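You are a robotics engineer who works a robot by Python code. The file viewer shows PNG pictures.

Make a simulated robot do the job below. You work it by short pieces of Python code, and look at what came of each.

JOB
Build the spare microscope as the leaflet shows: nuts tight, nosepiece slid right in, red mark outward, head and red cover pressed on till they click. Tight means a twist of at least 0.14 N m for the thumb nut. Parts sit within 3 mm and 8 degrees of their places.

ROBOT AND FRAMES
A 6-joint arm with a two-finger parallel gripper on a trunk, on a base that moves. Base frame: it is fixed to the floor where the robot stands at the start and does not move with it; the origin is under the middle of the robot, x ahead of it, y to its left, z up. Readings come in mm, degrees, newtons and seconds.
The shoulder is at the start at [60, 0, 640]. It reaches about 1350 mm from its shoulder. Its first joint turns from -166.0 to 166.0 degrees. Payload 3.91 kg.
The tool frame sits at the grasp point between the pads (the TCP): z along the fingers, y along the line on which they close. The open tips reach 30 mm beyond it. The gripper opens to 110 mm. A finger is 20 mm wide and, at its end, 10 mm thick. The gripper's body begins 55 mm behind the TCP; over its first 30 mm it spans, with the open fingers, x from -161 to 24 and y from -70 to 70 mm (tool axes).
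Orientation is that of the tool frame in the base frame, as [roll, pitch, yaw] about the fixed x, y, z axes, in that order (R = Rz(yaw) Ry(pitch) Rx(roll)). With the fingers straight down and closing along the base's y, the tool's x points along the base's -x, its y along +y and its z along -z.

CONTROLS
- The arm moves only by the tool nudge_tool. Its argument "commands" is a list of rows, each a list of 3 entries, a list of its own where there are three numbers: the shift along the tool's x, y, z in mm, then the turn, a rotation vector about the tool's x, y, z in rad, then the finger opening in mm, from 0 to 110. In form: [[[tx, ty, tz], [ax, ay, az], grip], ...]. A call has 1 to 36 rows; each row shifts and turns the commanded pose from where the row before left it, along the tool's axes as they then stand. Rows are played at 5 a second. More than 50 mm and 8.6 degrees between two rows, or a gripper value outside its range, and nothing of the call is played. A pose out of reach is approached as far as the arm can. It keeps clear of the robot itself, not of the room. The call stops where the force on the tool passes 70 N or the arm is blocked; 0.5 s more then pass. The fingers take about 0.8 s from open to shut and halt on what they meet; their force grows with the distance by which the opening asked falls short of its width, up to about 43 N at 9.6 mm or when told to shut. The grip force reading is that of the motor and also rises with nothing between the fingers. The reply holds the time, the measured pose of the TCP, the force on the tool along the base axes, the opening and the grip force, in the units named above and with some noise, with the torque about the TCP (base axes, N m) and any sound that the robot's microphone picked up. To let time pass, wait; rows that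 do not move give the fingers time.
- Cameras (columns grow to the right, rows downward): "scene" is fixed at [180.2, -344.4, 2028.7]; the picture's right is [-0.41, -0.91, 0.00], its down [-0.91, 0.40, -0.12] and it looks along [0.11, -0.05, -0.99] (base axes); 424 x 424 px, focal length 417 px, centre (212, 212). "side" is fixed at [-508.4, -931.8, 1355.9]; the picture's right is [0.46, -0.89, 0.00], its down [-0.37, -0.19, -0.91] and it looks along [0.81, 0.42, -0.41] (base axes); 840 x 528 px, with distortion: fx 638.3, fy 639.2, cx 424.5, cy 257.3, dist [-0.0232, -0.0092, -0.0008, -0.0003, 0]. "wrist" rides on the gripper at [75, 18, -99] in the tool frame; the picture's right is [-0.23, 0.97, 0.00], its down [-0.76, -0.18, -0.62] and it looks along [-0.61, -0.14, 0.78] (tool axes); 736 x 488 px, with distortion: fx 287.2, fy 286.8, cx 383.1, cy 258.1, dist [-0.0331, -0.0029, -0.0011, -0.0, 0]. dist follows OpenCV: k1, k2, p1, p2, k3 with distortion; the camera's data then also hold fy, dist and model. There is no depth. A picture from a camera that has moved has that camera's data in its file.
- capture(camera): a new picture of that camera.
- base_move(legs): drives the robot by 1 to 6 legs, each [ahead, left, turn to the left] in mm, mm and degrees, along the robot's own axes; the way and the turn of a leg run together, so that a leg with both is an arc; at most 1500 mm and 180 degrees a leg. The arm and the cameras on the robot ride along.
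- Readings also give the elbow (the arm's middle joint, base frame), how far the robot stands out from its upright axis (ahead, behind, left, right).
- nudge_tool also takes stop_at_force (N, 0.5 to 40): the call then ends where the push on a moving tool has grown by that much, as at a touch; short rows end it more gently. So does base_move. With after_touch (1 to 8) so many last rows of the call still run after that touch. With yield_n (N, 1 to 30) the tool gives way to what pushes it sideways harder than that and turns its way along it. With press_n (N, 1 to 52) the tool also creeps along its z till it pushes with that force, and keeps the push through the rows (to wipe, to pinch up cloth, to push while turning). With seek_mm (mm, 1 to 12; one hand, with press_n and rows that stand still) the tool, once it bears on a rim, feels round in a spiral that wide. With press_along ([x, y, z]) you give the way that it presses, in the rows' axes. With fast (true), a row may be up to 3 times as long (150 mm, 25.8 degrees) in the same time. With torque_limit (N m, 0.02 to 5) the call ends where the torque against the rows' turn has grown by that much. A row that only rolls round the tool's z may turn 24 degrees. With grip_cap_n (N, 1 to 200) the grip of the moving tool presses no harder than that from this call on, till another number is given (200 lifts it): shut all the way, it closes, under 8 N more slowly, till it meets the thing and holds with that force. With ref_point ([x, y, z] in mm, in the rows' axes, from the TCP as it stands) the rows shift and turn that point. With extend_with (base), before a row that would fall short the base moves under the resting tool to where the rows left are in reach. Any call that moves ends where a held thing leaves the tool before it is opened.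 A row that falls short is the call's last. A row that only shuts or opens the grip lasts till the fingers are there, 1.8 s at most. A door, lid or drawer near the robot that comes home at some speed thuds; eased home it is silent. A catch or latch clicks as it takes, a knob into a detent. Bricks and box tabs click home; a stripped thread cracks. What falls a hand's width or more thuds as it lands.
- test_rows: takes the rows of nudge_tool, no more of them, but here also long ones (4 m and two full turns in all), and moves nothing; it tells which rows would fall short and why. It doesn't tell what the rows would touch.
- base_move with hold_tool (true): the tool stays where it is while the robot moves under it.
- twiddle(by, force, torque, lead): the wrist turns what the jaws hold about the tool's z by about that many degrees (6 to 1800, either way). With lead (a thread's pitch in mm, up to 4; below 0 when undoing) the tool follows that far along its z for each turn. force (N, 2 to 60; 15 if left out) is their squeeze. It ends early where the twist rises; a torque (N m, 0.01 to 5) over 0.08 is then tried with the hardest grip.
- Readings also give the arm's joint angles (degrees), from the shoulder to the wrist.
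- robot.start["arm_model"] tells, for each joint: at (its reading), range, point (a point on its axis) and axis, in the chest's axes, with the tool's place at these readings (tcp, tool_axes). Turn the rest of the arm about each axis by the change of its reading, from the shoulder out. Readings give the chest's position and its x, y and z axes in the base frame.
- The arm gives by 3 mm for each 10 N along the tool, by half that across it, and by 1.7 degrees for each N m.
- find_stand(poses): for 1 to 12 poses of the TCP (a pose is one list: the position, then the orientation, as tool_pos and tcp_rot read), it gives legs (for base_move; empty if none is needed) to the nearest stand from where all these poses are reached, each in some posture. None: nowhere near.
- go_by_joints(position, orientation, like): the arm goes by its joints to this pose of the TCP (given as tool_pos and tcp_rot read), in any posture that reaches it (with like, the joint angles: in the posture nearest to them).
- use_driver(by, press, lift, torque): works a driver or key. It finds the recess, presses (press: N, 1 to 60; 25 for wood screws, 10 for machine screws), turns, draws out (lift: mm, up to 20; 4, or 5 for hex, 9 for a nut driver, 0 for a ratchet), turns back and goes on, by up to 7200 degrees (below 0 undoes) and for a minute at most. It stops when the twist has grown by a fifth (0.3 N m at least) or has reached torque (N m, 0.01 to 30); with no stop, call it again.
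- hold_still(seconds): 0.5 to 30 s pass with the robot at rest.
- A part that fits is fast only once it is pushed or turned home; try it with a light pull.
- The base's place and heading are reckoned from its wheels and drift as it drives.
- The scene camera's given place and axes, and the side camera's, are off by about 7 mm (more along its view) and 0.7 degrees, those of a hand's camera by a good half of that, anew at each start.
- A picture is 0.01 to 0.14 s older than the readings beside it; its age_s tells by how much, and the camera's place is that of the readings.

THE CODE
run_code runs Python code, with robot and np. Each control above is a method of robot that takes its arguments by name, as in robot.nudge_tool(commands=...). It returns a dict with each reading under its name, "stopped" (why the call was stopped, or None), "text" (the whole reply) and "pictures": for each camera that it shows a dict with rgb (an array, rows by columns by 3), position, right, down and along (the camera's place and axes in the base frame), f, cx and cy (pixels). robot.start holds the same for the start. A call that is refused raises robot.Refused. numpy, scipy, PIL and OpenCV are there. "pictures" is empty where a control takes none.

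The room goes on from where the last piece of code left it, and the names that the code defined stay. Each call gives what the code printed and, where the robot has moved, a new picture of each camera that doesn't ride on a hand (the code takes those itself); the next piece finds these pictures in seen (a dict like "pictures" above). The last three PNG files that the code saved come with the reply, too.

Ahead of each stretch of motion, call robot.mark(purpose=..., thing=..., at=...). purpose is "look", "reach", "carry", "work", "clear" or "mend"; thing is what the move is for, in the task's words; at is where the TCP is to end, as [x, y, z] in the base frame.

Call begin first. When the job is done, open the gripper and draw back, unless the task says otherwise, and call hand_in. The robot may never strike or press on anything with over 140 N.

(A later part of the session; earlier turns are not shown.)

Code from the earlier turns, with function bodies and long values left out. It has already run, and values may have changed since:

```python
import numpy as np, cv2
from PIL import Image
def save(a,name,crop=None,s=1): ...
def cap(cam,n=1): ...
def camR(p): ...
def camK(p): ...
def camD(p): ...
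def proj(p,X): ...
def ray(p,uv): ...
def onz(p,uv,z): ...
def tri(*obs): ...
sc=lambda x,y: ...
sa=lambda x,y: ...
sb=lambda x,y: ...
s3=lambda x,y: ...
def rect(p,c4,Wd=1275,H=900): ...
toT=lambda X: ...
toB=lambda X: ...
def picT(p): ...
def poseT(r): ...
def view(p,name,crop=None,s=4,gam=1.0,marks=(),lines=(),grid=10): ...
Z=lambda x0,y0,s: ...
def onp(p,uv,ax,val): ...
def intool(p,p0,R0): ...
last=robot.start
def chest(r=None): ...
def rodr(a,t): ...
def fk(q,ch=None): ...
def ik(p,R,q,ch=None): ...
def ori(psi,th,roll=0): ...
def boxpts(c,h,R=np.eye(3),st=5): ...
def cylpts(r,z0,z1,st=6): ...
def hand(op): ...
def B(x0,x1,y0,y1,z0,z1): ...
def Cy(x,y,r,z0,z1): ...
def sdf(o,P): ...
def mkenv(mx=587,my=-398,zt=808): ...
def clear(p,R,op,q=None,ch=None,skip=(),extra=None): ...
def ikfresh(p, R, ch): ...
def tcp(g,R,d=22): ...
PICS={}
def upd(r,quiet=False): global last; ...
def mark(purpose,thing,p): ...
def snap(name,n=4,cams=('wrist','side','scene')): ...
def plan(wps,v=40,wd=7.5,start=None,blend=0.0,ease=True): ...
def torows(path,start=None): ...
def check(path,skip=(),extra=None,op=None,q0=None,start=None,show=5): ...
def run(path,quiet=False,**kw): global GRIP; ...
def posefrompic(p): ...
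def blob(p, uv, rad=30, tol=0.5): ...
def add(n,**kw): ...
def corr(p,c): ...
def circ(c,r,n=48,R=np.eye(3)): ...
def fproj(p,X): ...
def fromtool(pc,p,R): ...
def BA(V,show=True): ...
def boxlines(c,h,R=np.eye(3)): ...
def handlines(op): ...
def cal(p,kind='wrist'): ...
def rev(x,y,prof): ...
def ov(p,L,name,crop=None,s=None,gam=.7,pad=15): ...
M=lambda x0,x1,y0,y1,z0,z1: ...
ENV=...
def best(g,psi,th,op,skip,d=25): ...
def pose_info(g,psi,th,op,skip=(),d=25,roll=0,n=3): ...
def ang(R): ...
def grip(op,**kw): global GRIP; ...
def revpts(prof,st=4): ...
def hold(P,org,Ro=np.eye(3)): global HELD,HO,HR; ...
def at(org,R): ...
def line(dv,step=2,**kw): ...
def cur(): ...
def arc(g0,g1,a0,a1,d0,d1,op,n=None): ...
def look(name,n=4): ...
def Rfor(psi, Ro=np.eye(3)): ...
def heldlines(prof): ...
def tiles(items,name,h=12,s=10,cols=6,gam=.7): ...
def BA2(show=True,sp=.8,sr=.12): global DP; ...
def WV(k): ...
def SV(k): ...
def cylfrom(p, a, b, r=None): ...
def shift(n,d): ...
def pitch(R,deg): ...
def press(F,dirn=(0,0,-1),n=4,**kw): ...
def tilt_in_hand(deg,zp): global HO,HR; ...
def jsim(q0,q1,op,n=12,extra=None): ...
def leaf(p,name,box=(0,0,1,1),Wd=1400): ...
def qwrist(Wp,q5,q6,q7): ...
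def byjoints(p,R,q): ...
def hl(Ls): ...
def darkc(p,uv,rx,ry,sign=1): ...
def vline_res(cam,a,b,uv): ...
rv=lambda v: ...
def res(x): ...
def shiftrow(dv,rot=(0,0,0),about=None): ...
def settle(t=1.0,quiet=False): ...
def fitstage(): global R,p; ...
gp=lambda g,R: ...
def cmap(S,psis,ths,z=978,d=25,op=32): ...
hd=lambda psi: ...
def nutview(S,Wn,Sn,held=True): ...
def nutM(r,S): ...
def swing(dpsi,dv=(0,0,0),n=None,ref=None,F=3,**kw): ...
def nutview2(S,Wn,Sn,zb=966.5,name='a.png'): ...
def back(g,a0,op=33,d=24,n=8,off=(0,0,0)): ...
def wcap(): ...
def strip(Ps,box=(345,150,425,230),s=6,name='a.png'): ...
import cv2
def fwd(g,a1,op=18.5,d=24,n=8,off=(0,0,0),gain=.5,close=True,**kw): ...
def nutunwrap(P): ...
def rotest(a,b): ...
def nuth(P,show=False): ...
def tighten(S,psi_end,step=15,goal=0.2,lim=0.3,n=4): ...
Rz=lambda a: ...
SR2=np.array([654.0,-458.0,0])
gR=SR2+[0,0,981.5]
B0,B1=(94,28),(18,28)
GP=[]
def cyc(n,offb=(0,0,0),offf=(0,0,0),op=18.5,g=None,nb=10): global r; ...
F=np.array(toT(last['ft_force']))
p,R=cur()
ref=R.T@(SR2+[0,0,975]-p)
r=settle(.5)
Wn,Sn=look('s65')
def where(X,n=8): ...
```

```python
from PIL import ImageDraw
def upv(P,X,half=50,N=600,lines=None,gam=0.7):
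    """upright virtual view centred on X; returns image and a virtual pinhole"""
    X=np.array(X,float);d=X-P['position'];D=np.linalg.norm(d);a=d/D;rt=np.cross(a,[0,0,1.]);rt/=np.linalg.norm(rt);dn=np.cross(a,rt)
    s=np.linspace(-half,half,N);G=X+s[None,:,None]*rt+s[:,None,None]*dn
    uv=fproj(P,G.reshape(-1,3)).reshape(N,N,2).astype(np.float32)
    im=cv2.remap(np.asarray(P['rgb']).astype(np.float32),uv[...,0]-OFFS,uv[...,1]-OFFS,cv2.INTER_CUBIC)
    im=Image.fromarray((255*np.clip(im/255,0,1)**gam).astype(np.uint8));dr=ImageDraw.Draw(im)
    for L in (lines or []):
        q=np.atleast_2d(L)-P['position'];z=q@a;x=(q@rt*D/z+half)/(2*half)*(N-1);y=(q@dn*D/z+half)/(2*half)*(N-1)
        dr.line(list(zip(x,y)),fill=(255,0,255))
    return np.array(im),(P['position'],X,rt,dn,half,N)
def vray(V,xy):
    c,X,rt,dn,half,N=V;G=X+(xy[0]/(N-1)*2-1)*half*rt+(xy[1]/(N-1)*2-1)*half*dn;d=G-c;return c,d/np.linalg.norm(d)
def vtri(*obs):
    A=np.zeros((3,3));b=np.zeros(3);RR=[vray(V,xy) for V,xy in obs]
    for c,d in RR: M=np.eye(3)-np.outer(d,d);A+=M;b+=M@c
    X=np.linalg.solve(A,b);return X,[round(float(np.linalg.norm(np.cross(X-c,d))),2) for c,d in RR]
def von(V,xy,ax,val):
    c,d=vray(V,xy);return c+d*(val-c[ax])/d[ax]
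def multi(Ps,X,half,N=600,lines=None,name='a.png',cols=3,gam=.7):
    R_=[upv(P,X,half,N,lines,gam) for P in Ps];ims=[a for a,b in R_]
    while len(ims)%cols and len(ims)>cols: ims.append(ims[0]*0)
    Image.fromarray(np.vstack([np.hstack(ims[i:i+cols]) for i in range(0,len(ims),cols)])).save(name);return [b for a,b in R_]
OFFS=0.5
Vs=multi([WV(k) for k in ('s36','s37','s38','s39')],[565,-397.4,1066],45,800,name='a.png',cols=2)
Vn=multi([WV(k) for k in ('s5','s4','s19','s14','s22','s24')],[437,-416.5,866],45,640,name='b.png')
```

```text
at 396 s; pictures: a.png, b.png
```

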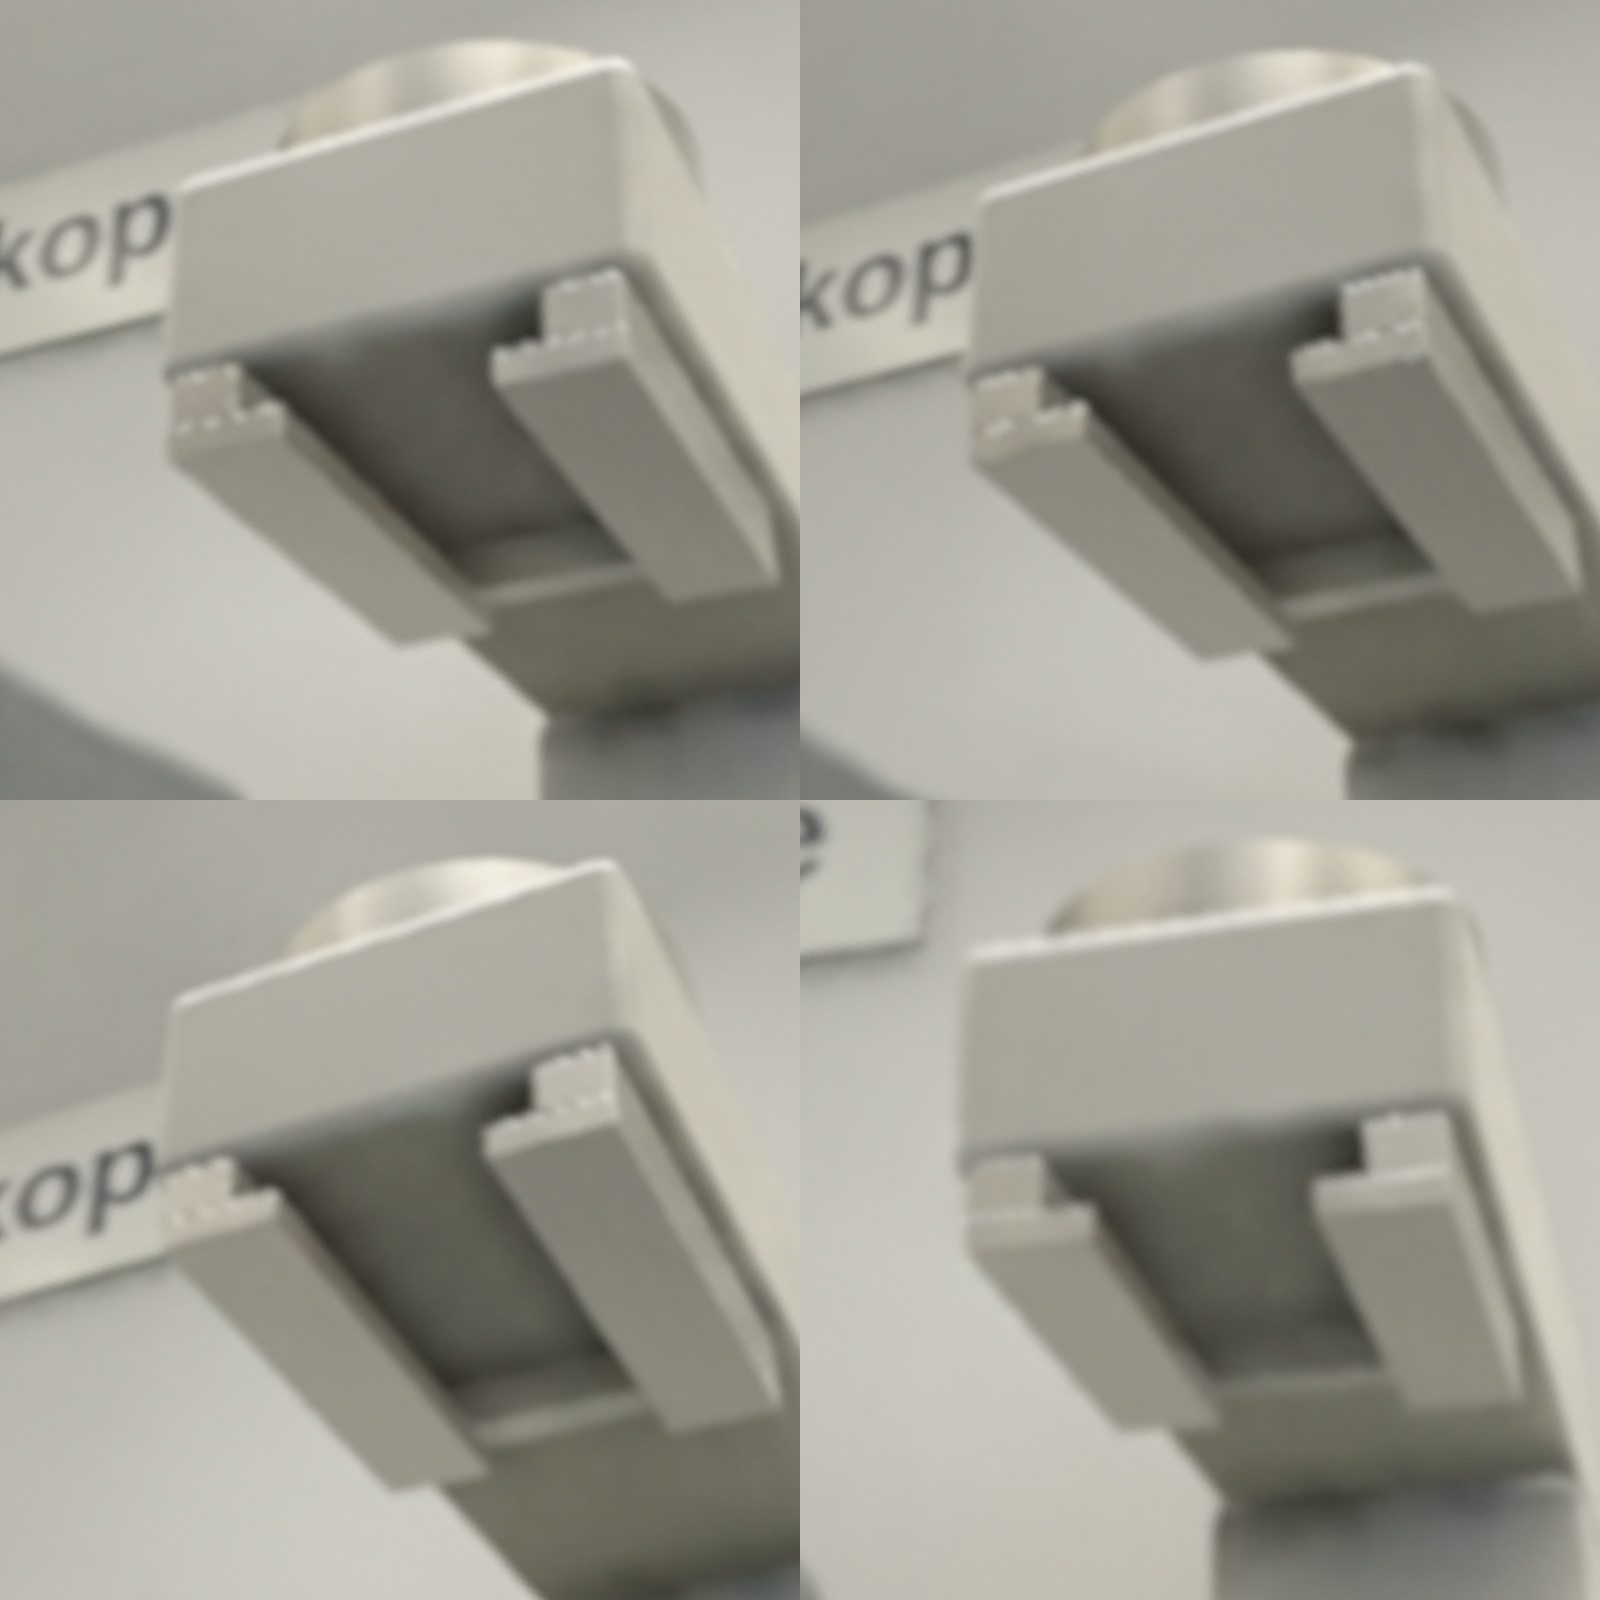

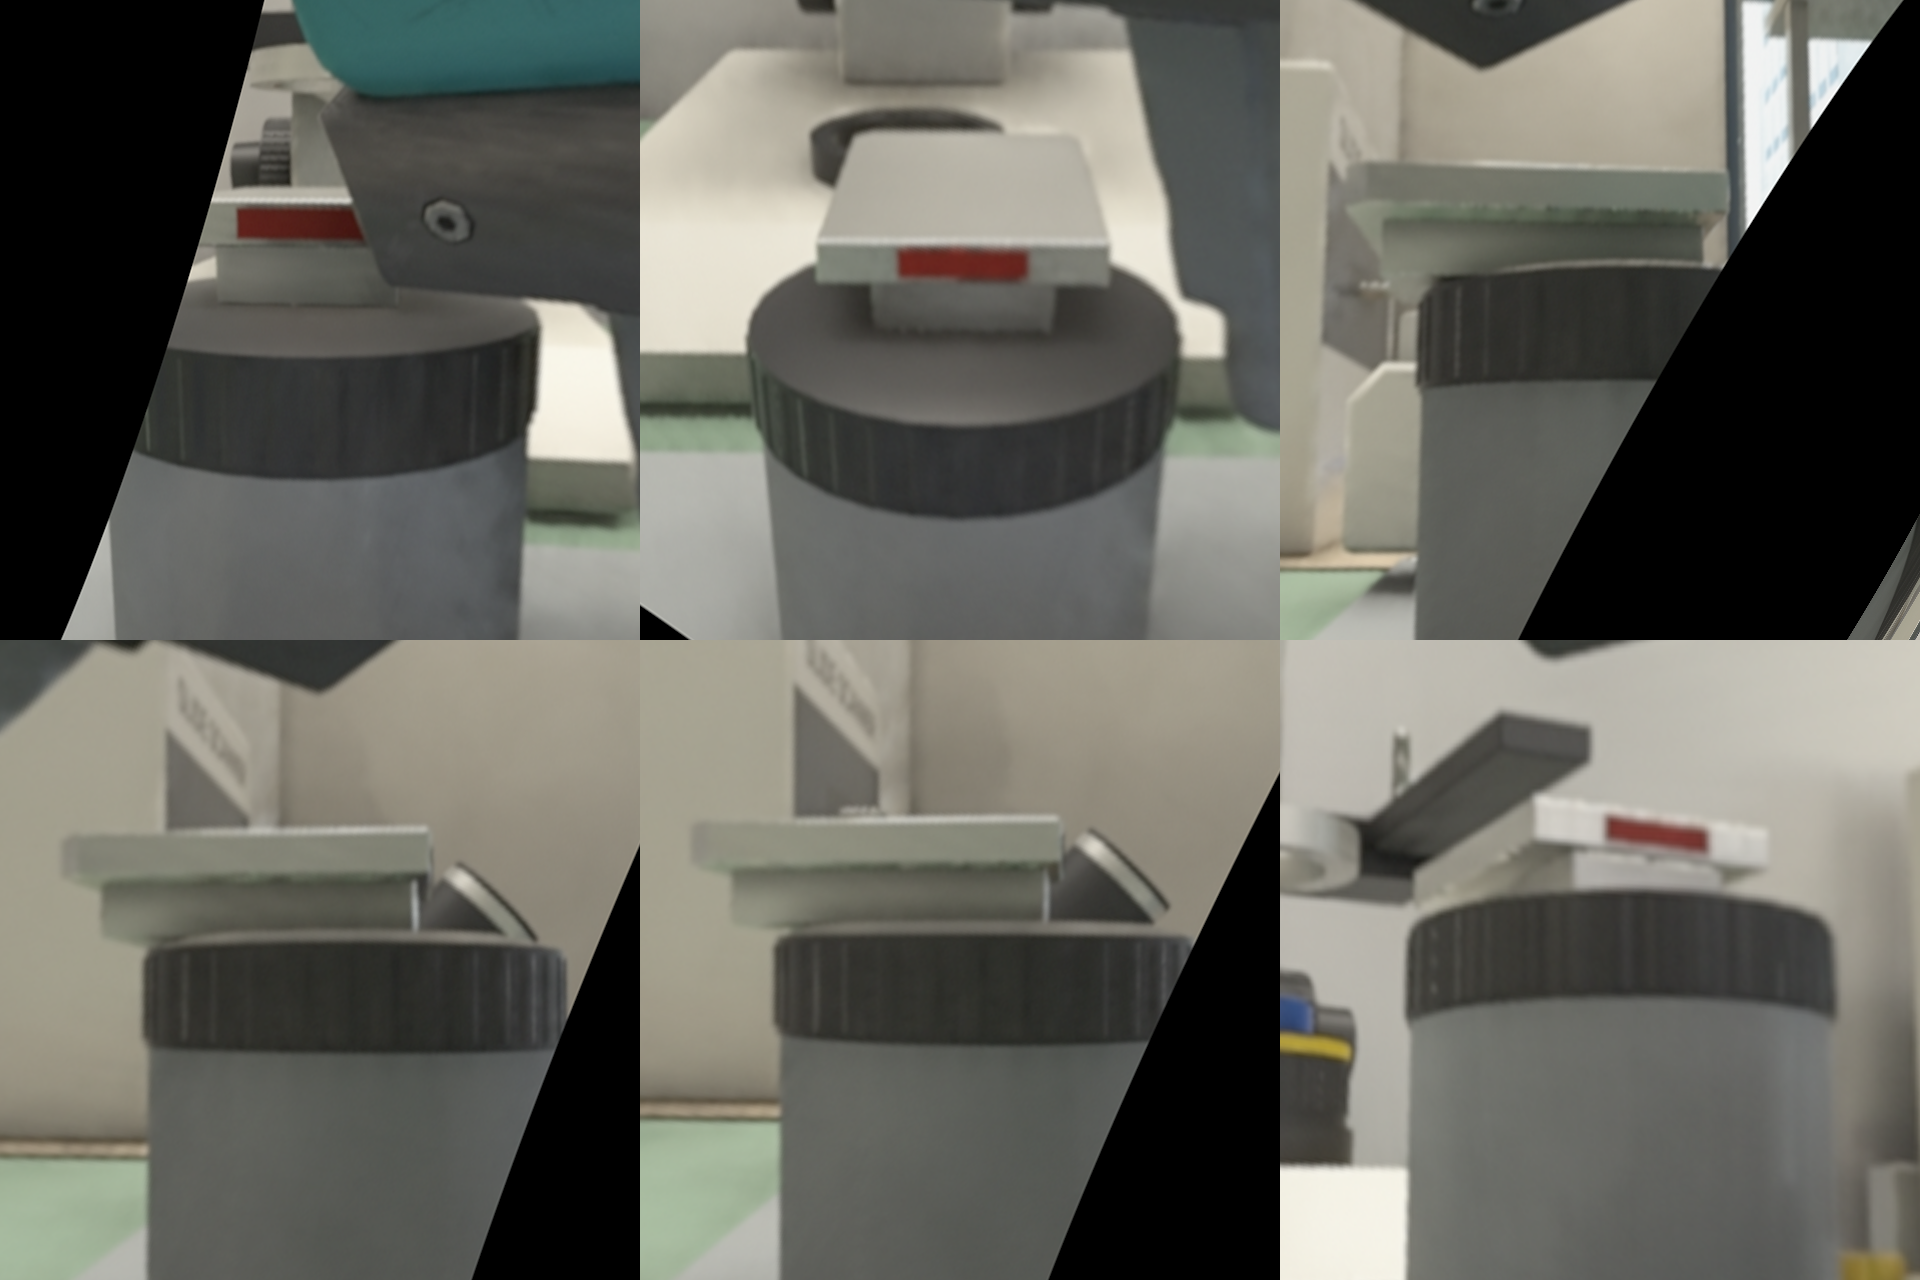

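```python
P36=dict(wLt=(238,366),wLb=(238,415),lLt=(283,403),lLb=(283,432),oLb=(167,458),wRt=(544,288),wRb=(545,340),lRt=(493,352),lRb=(494,383),oRb=(625,355),lLr=(490,632),oLr=(398,645),lRr=(672,601),oRr=(778,583))
P38=dict(wLt=(233,358),wLb=(233,403),lLt=(278,389),lLb=(278,417),oLb=(162,448),wRt=(533,266),wRb=(535,314),lRt=(484,330),lRb=(486,358),oRb=(616,322),lLr=(490,672),oLr=(393,692),lRr=(672,632),oRr=(780,607))
P39=dict(wLt=(243,357),wLb=(243,408),lLt=(293,405),lLb=(293,438),oLb=(166,448),wRt=(562,320),wRb=(564,375),lRt=(513,381),lRb=(515,413),oRb=(653,397),lLr=(420,625),oLr=(320,632),lRr=(612,608),oRr=(722,598))
for k in P36:
    X,e=vtri((Vs[0],P36[k]),(Vs[2],P38[k]),(Vs[3],P39[k]))
    print(k,X,e,[von(V,P[k],0,556.5) for V,P in ((Vs[0],P36),(Vs[3],P39))] if k[-1]!='r' else '')
print('plate front top-left',vtri((Vn[1],(178,242)),(Vn[3],(430,187)),(Vn[4],(419,177)),(Vn[5],(254,156))))
print('plate front bot-left',vtri((Vn[1],(178,281)),(Vn[3],(430,225)),(Vn[4],(419,217)),(Vn[5],(254,197))))
print('plate front top-right',vtri((Vn[1],(468,244)),(Vn[5],(487,191))))
for k,xy in dict(tr=(468,244),br=(468,284),tl=(178,242),bl=(178,281)).items(): print(k,von(Vn[1],xy,0,421.5))
for xy in [(234,328),(411,331)]: print('neck',von(Vn[1],xy,0,423.5))
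for xy in [(62,197),(80,197),(100,245),(100,298),(413,245)]: print('side',von(Vn[3],xy,1,-400 if xy[1]<200 else -405))
for xy in [(144,350),(567,350)]: print('turret',von(Vn[3],xy,1,-416.5))
for xy in [(355,303),(355,411)]: print('turret z',von(Vn[3],xy,1,-387.5))
for xy in [(109,340),(541,340)]: print('turret y',von(Vn[1],xy,0,431))
for xy in [(212,133),(436,134),(203,150),(445,152)]: print('rear',von(Vn[1],xy,2,882.3))
```

```text
wLt [ 551.98 -383.41 1067.  ] [0.44, 0.31, 0.27] [array([ 556.5 , -381.16, 1069.94]), array([ 556.5 , -381.58, 1069.26])]
wLb [ 552.54 -383.42 1061.11] [0.43, 0.31, 0.28] [array([ 556.5 , -381.51, 1063.48]), array([ 556.5 , -381.79, 1062.95])]
lLt [ 551.74 -389.4  1060.54] [0.45, 0.27, 0.4] [array([ 556.5 , -387.2 , 1063.63]), array([ 556.5 , -387.56, 1062.63])]
lLb [ 551.79 -389.51 1056.82] [0.51, 0.23, 0.53] [array([ 556.5 , -387.34, 1059.95]), array([ 556.5 , -387.65, 1058.65])]
oLb [ 552.   -375.05 1057.28] [0.41, 0.28, 0.44] [array([ 556.5 , -372.52, 1060.09]), array([ 556.5 , -372.96, 1059.12])]
wRt [ 552.05 -419.08 1067.09] [0.71, 0.37, 0.62] [array([ 556.5 , -418.26, 1070.04]), array([ 556.5 , -417.73, 1069.15])]
wRb [ 552.01 -419.01 1060.67] [0.64, 0.29, 0.58] [array([ 556.5 , -418.08, 1063.63]), array([ 556.5 , -417.74, 1062.56])]
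lRt [ 551.95 -413.45 1060.6 ] [0.6, 0.29, 0.45] [array([ 556.5 , -412.25, 1063.7 ]), array([ 556.5 , -412.19, 1062.53])]
lRb [ 551.91 -413.55 1056.87] [0.54, 0.25, 0.42] [array([ 556.5 , -412.25, 1059.92]), array([ 556.5 , -412.32, 1058.74])]
oRb [ 551.55 -427.73 1056.52] [0.26, 0.26, 0.02] [array([ 556.5 , -426.52, 1059.62]), array([ 556.5 , -427.09, 1058.84])]
lLr [ 610.67 -388.69 1056.12] [0.47, 0.32, 0.73] 
oLr [ 610.7  -375.09 1056.47] [0.63, 0.28, 0.77] 
lRr [ 610.09 -413.71 1055.73] [0.59, 0.29, 0.41] 
oRr [ 609.22 -427.62 1055.32] [0.45, 0.28, 0.23] 
plate front top-left (array([ 422.15, -399.65,  883.  ]), [0.29, 1.55, 1.02, 0.38])
plate front bot-left (array([ 422.15, -399.5 ,  877.91]), [0.26, 1.29, 1.09, 0.11])
plate front top-right (array([ 421.96, -434.94,  883.38]), [0.15, 0.15])
tr [ 421.5  -434.76  883.66]
br [ 421.5  -435.07  878.42]
tl [ 421.5  -399.76  883.57]
bl [ 421.5  -399.47  878.42]
neck [ 423.5  -405.93  871.1 ]
neck [ 423.5  -428.49  870.95]
side [ 468.81 -400.    881.26]
side [ 466.41 -400.    881.22]
side [ 465.26 -405.    875.55]
side [ 465.19 -405.    868.46]
side [ 423.61 -405.    875.04]
turret [ 462.25 -416.5   861.76]
turret [ 402.81 -416.5   861.63]
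turret z [ 429.87 -387.5   866.45]
turret z [ 429.89 -387.5   854.19]
turret y [ 431.   -387.88  865.41]
turret y [ 431.   -446.58  866.16]
rear [ 474.44 -397.66  882.3 ]
rear [ 474.78 -434.86  882.3 ]
rear [ 464.57 -397.39  882.3 ]
rear [ 464.45 -435.52  882.3 ]
at 396 s; pictures: none, as the robot has not moved
```

```python
OFFS=0
for k in ('over','rails','topring','nose','noseT','h1','h2','tray'): print(k,ENV[k][1],ENV[k][2])
NC=np.array([432.3,-417.0,864])
for th in (18,20,22,24,26):
    for d in (18,24):
        pose_info(NC,1,th,75,skip=('nose','noseT'),d=d)
def slotlines(x0=556.5,yc=-399.6,zt=1069.8,w=28.5,xs=611.5,yaw=0.45):
    prof=np.array([[27,0],[27,-10.4],[12.5,-10.4],[12.5,-6.5],[18.4,-6.5],[18.4,0]])
    L=[]
    for s in (1,-1):
        L.append(np.c_[np.zeros(6),prof[:,0]*s,prof[:,1]])
        L.append(np.array([[0,12.5*s,-10.4],[61,12.5*s,-10.4],[61,27*s,-10.4],[0,27*s,-10.4]]))
        L.append(np.array([[100,w*s,0],[-1,w*s,0],[-1,w*s,27],[100,w*s,27]]))
    L+=[np.array([[-1,-w,0],[-1,w,0]]),np.array([[-1,-w,27],[-1,w,27]]),np.array([[xs-x0,-18,0],[xs-x0,-18,-6.5],[xs-x0,18,-6.5],[xs-x0,18,0],[xs-x0,-18,0]])]
    return [l@rv([0,0,yaw]).T+[x0,yc,zt] for l in L]
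Vs=multi([WV(k) for k in ('s36','s39')]+[SV('s58'),cal(PICS['s58']['scene'],'scene')],[575,-397.4,1070],55,800,lines=slotlines(),name='a.png',cols=2)
```

```text
over [ 642.9 -397.5 1086.8] [87.5 30.  13.5]
rails [ 587.9 -397.5 1066.8] [31.5 26.   6.5]
topring [ 587.4 -397.5 1106.3] [30.  6.]
nose [ 431.5 -416.5  838. ] [29.  31.5]
noseT [ 446. -416.  877.] [27.  20.   5.5]
h1 [ 327. -377.  811.] [24.   4.5]
h2 [ 327. -517.  816.] [24.   9.5]
tray [ 390.   -508.    804.25] [105.   173.     2.75]
1 18 [[46, -14, 141, 128, 27, -139], [46, -14, 141, -52, -27, 41]] [(5.1, 'cam', 'tray'), (8.2, 'cam', 'table'), (8.5, 'cam', 'h1')]
1 18 [[46, -15, 141, 127, 27, -138], [46, -15, 141, -53, -27, 42]] [(8.6, 'cam', 'tray'), (10.0, 'cam', 'table'), (13.9, 'cam', 'h1')]
1 20 [[46, -14, 140, 124, 25, -134], [46, -14, 140, -56, -25, 46]] [(10.4, 'cam', 'tray'), (12.9, 'cam', 'h1'), (13.6, 'cam', 'table')]
1 20 [[46, -15, 141, 123, 25, -133], [46, -15, 141, -57, -25, 47]] [(14.0, 'cam', 'tray'), (15.7, 'cam', 'table'), (18.0, 'cam', 'h1')]
1 22 [[45, -14, 139, 119, 23, -129], [45, -14, 139, -61, -23, 51]] [(15.8, 'cam', 'tray'), (17.5, 'cam', 'h1'), (19.1, 'cam', 'table')]
1 22 [[46, -15, 140, 117, 23, -128], [46, -15, 140, -63, -23, 52]] [(19.4, 'cam', 'tray'), (21.4, 'cam', 'table'), (22.4, 'cam', 'h1')]
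1 24 [[45, -15, 139, 113, 22, -124], [45, -15, 139, -67, -22, 56]] [(21.2, 'cam', 'tray'), (22.2, 'cam', 'h1'), (24.7, 'cam', 'table')]
1 24 [[46, -15, 139, 111, 22, -122], [46, -15, 139, -69, -22, 58]] [(24.9, 'cam', 'tray'), (27.0, 'cam', 'h1'), (27.1, 'cam', 'table')]
1 26 [[45, -15, 138, 106, 20, -117], [45, -15, 138, -74, -20, 63]] [(26.6, 'cam', 'tray'), (26.9, 'cam', 'h1'), (30.3, 'cam', 'table')]
1 26 [[45, -15, 138, 105, 20, -115], [45, -15, 138, -75, -20, 65]] [(30.3, 'cam', 'tray'), (31.6, 'cam', 'h1'), (32.9, 'cam', 'table')]
at 396 s; pictures: a.png
```

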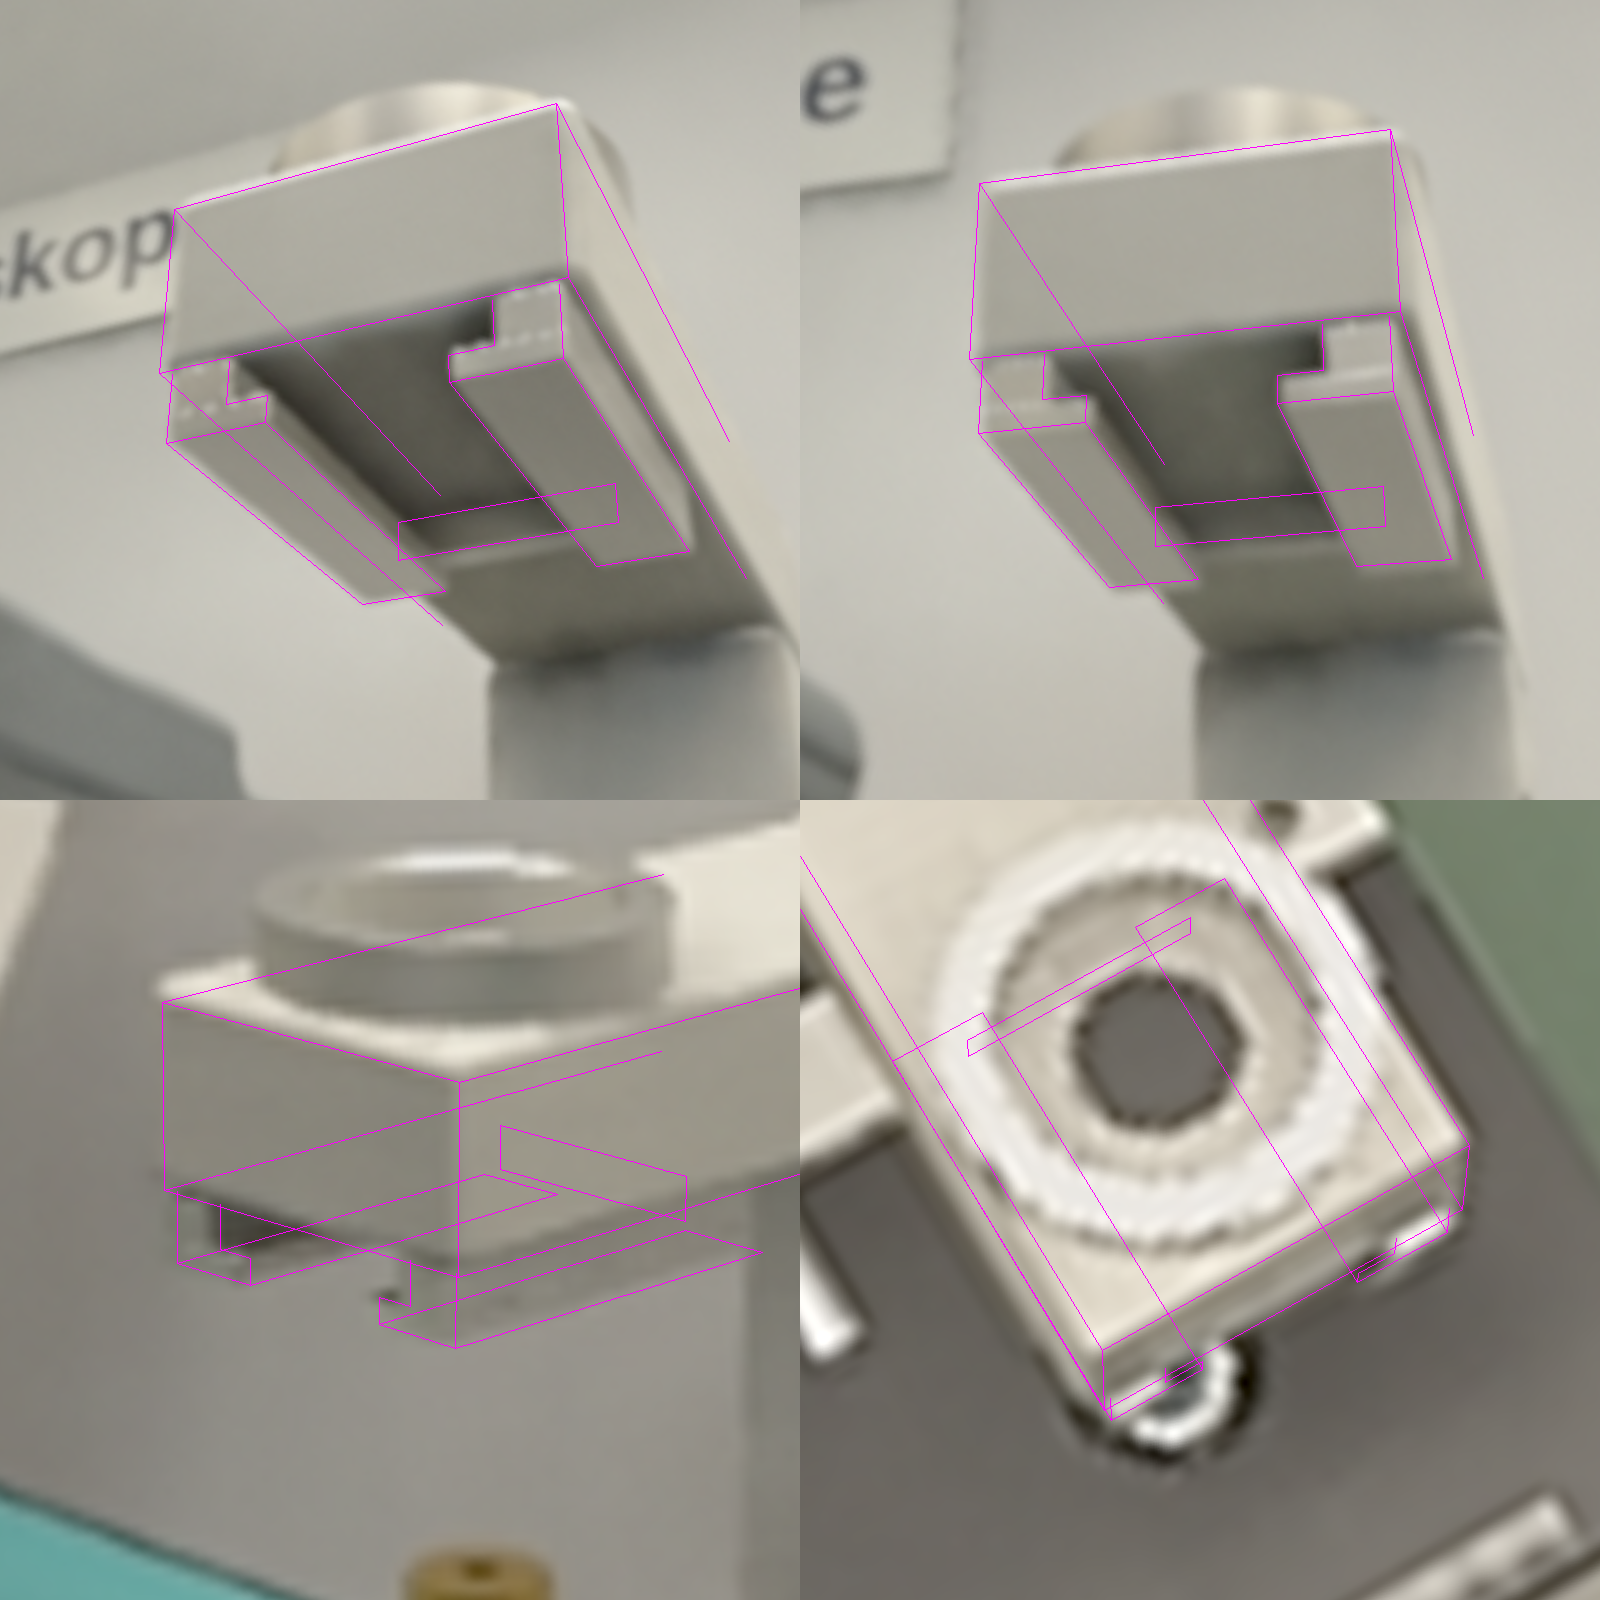

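```python
ENV['over']=('b',np.array([642.9,-398.5,1084.5]),np.array([87.5,30,14.5]),ENV['over'][3]) if ENV['over'][0]=='b' else ENV['over']
ENV['rails']=(ENV['rails'][0],np.array([587,-398.8,1065.]),np.array([30.5,27,5.3]),ENV['rails'][3])
p,R=cur();NC=np.array([432.3,-417.0,864.3])
Rn=ori(1,19.5);pn=tcp(NC,Rn,22)
W=[(p,R,34)]+plan([(p-R[:,2]*30+[0,0,8],R,34,22),(np.array([560,-520,1025.]),ori(45,30),55),(np.array([440,-460,1000.]),ori(14,26),78),(pn+[-10,0,75],Rn,80,35)],v=45,blend=.8)
W=[(a,b,max(c,34)) for a,b,c in W]
check(W,skip=('nutR','studR'),show=8)
mark('reach','nosepiece',pn)
r=run(W)
Wn,Sn=look('s66',8)
def noselines(c=(432.3,-417.0,883),yaw=1.0,local=False):
    pl=np.array([[-10.5,18],[33,18],[37.5,16],[37.5,-16],[33,-18],[-10.5,-18],[-10.5,18]])
    nk=np.array([[-8.8,11.3],[34,11.3],[34,-11.3],[-8.8,-11.3],[-8.8,11.3]])
    L=[np.c_[pl,np.zeros(7)],np.c_[pl,np.full(7,-5.5)],np.c_[nk,np.full(5,-13.5)],circ([0,0,-15],29.5),circ([0,0,-28.5],29.5)]
    return L if local else [l@rv([0,0,yaw]).T+c for l in L]
Vn=multi([Wn,WV('s4'),Sn,WV('s14')],[437,-416.5,866],45,800,lines=noselines(),cols=2)
```

```text
rows 14 qmin [  47.  -20.   82.   61.   22. -111.] qmax [ 57.  21. 136. 102.  91. -91.] end [  47.  -20.  136.  102.   22. -111.] maxstep 13.0 
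  clear [(6.2, 0, 'fing', 'barS'), (8.1, 0, 'fing', 'clipR'), (11.5, 0, 'fing', 'stageS'), (24.7, 0, 'fing', 'forkR'), (24.9, 0, 'fing', 'forkB'), (29.6, 0, 'fing', 'column'), (31.3, 2, 'wrist', 'scanner'), (32.9, 2, 'fore', 'scanner')]
t 399.6 p [ 401.   -414.75  949.5 ] psi 0.4 th 19.9 y [-0.007, 1.0, -0.001] F [-0.19  0.9   0.3 ] M [-0.02 -0.01  0.03] op 80.6 0.0 q [  46  -20  135  102   21 -110] stop: None
    ["joints allow a turn about the tool's z of: [280.0, -60.0]"]
at 400 s; pictures: scene, side, a.png
```

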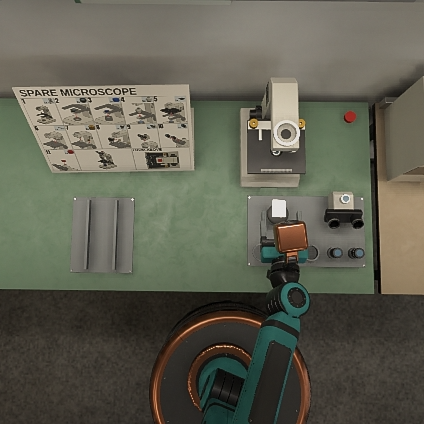

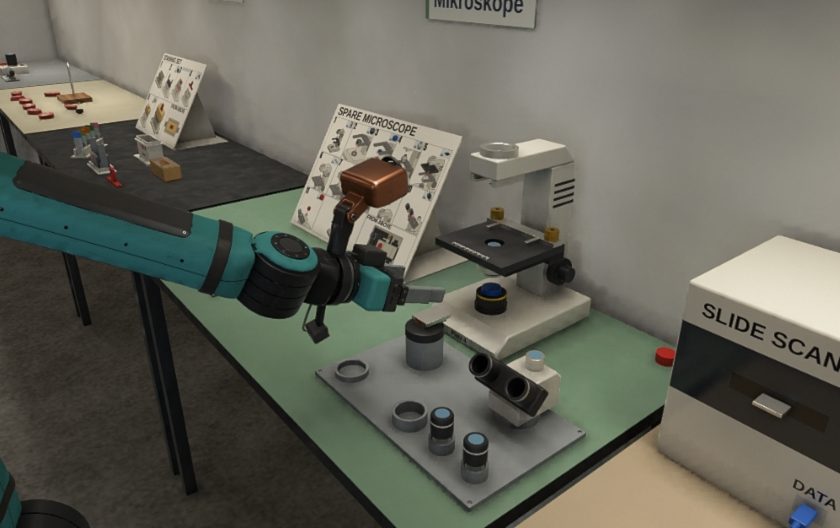

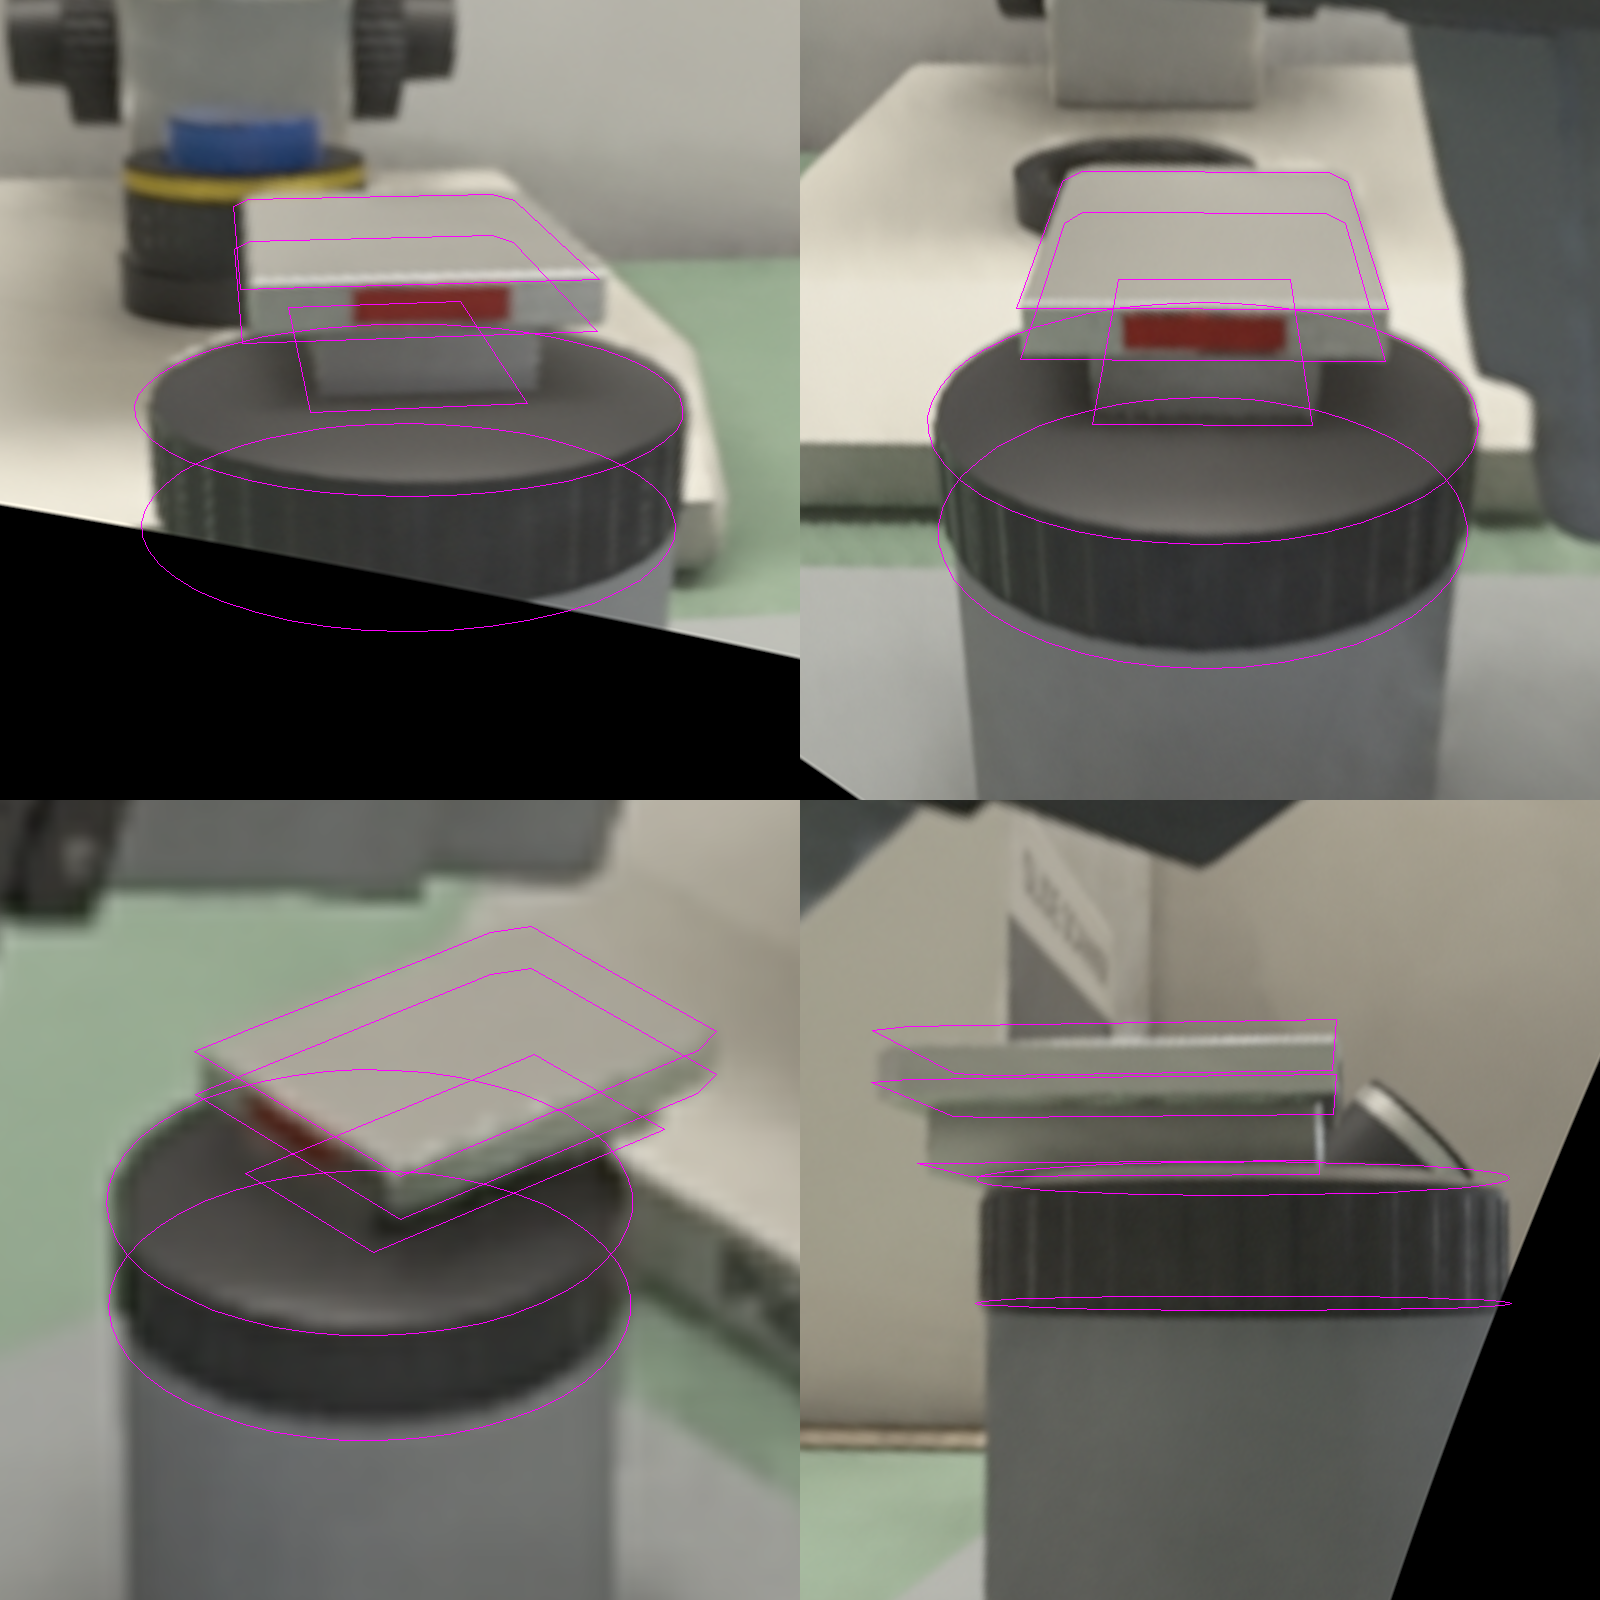

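```python
NC=np.array([432.8,-417.7,865.0]);pn=tcp(NC,Rn,21)
W=plan([(pn+[-1,0,18],Rn,78,25),(pn,Rn,76,10)])
check(W,skip=[('fing','nose')])
mark('reach','nosepiece',pn)
r=run(W);p,R=cur();print(p-pn)
Wn,Sn=look('s67',8)
def noselines(c=(432.3,-417.0,883),yaw=1.0,local=False):
    pl=np.array([[-10.5,17.8],[33,17.8],[37.5,16],[37.5,-16],[33,-17.8],[-10.5,-17.8],[-10.5,17.8]])
    nk=np.array([[-8.8,11.5],[33.5,11.5],[33.5,-11.5],[-8.8,-11.5],[-8.8,11.5]])
    L=[np.c_[pl,np.zeros(7)],np.c_[pl,np.full(7,-5.7)],np.c_[nk,np.full(5,-13)],circ([0,0,-14.5],29),circ([0,0,-27],29)]
    return L if local else [l@rv([0,0,yaw]).T+c for l in L]
Vn=multi([Wn,Sn],[437,-416.5,866],50,800,lines=noselines((432.8,-417.7,883)),cols=2)
```

```text
rows 6 qmin [  46.  -20.  135.  102.   21. -135.] qmax [  46.  -14.  140.  124.   26. -110.] end [  46.  -14.  140.  124.   26. -135.] maxstep 7.0 
  clear [(11.5, 5, 'cam', 'tray'), (14.2, 5, 'cam', 'table'), (14.9, 5, 'cam', 'h1'), (16.1, 5, 'fing', 'noseT'), (33.3, 5, 'cambr', 'table')]
t 401.2 p [ 413.47 -416.32  871.8 ] psi 1.2 th 19.6 y [-0.018, 1.0, 0.008] F [ 0.4  -0.15 -0.1 ] M [-0.01 -0.    0.02] op 77.4 0.0 q [  46  -14  140  125   26 -135] stop: None
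    ["joints allow a turn about the tool's z of: [300.0, -30.0]"]
[ 0.47  1.73 -0.21]
at 401 s; pictures: scene, side, a.png
```

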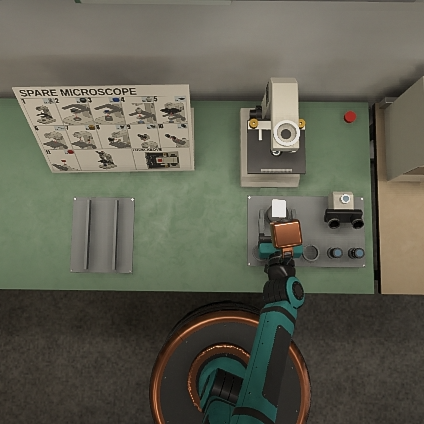

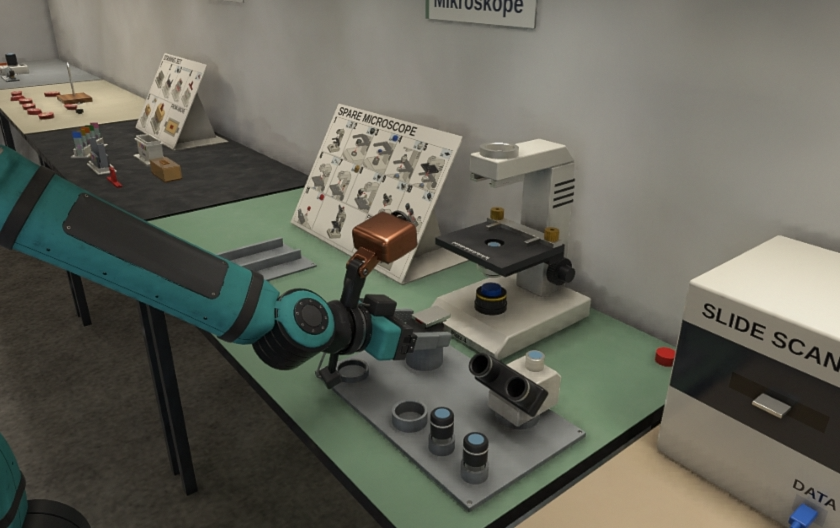

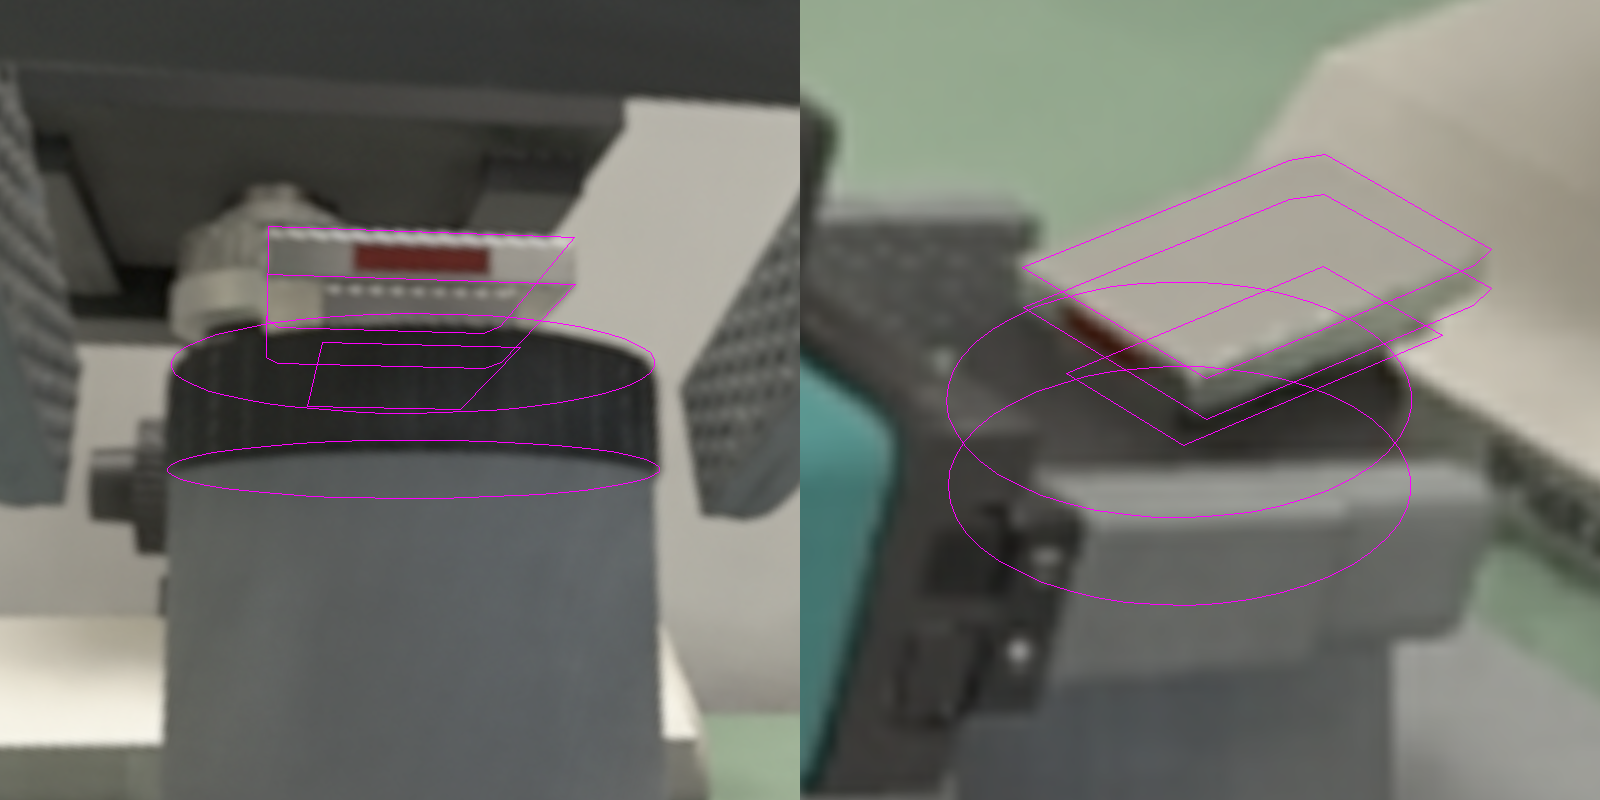

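```python
p,R=cur()
r=upd(robot.nudge_tool(commands=[[(R.T@np.array([0,-0.9,0])).tolist(),[0,0,0],64],[[0,0,0],[0,0,0],0]],grip_cap_n=38));GRIP=0
Wn,Sn=look('s68',8);p,R=cur()
c=np.array([432.8,-417.7,882.6]);c=c-R[:,1]*(R[:,1]@(c-[0,0,20]-p));print(c)
Vn=multi([Wn,Sn],[437,-416.5,866],50,800,lines=noselines(c),cols=2)
```

```text
t 402.3 p [ 413.73 -416.64  872.5 ] psi 1.3 th 19.5 y [-0.02, 1.0, 0.006] F [-0.16 -1.83  0.5 ] M [ 0.04  0.05 -0.06] op 57.4 36.9 q [  46  -14  140  124   26 -134] stop: None
    ["joints allow a turn about the tool's z of: [300.0, -30.0]"]
[ 432.77 -416.21  882.61]
at 402 s; pictures: scene, side, a.png
```

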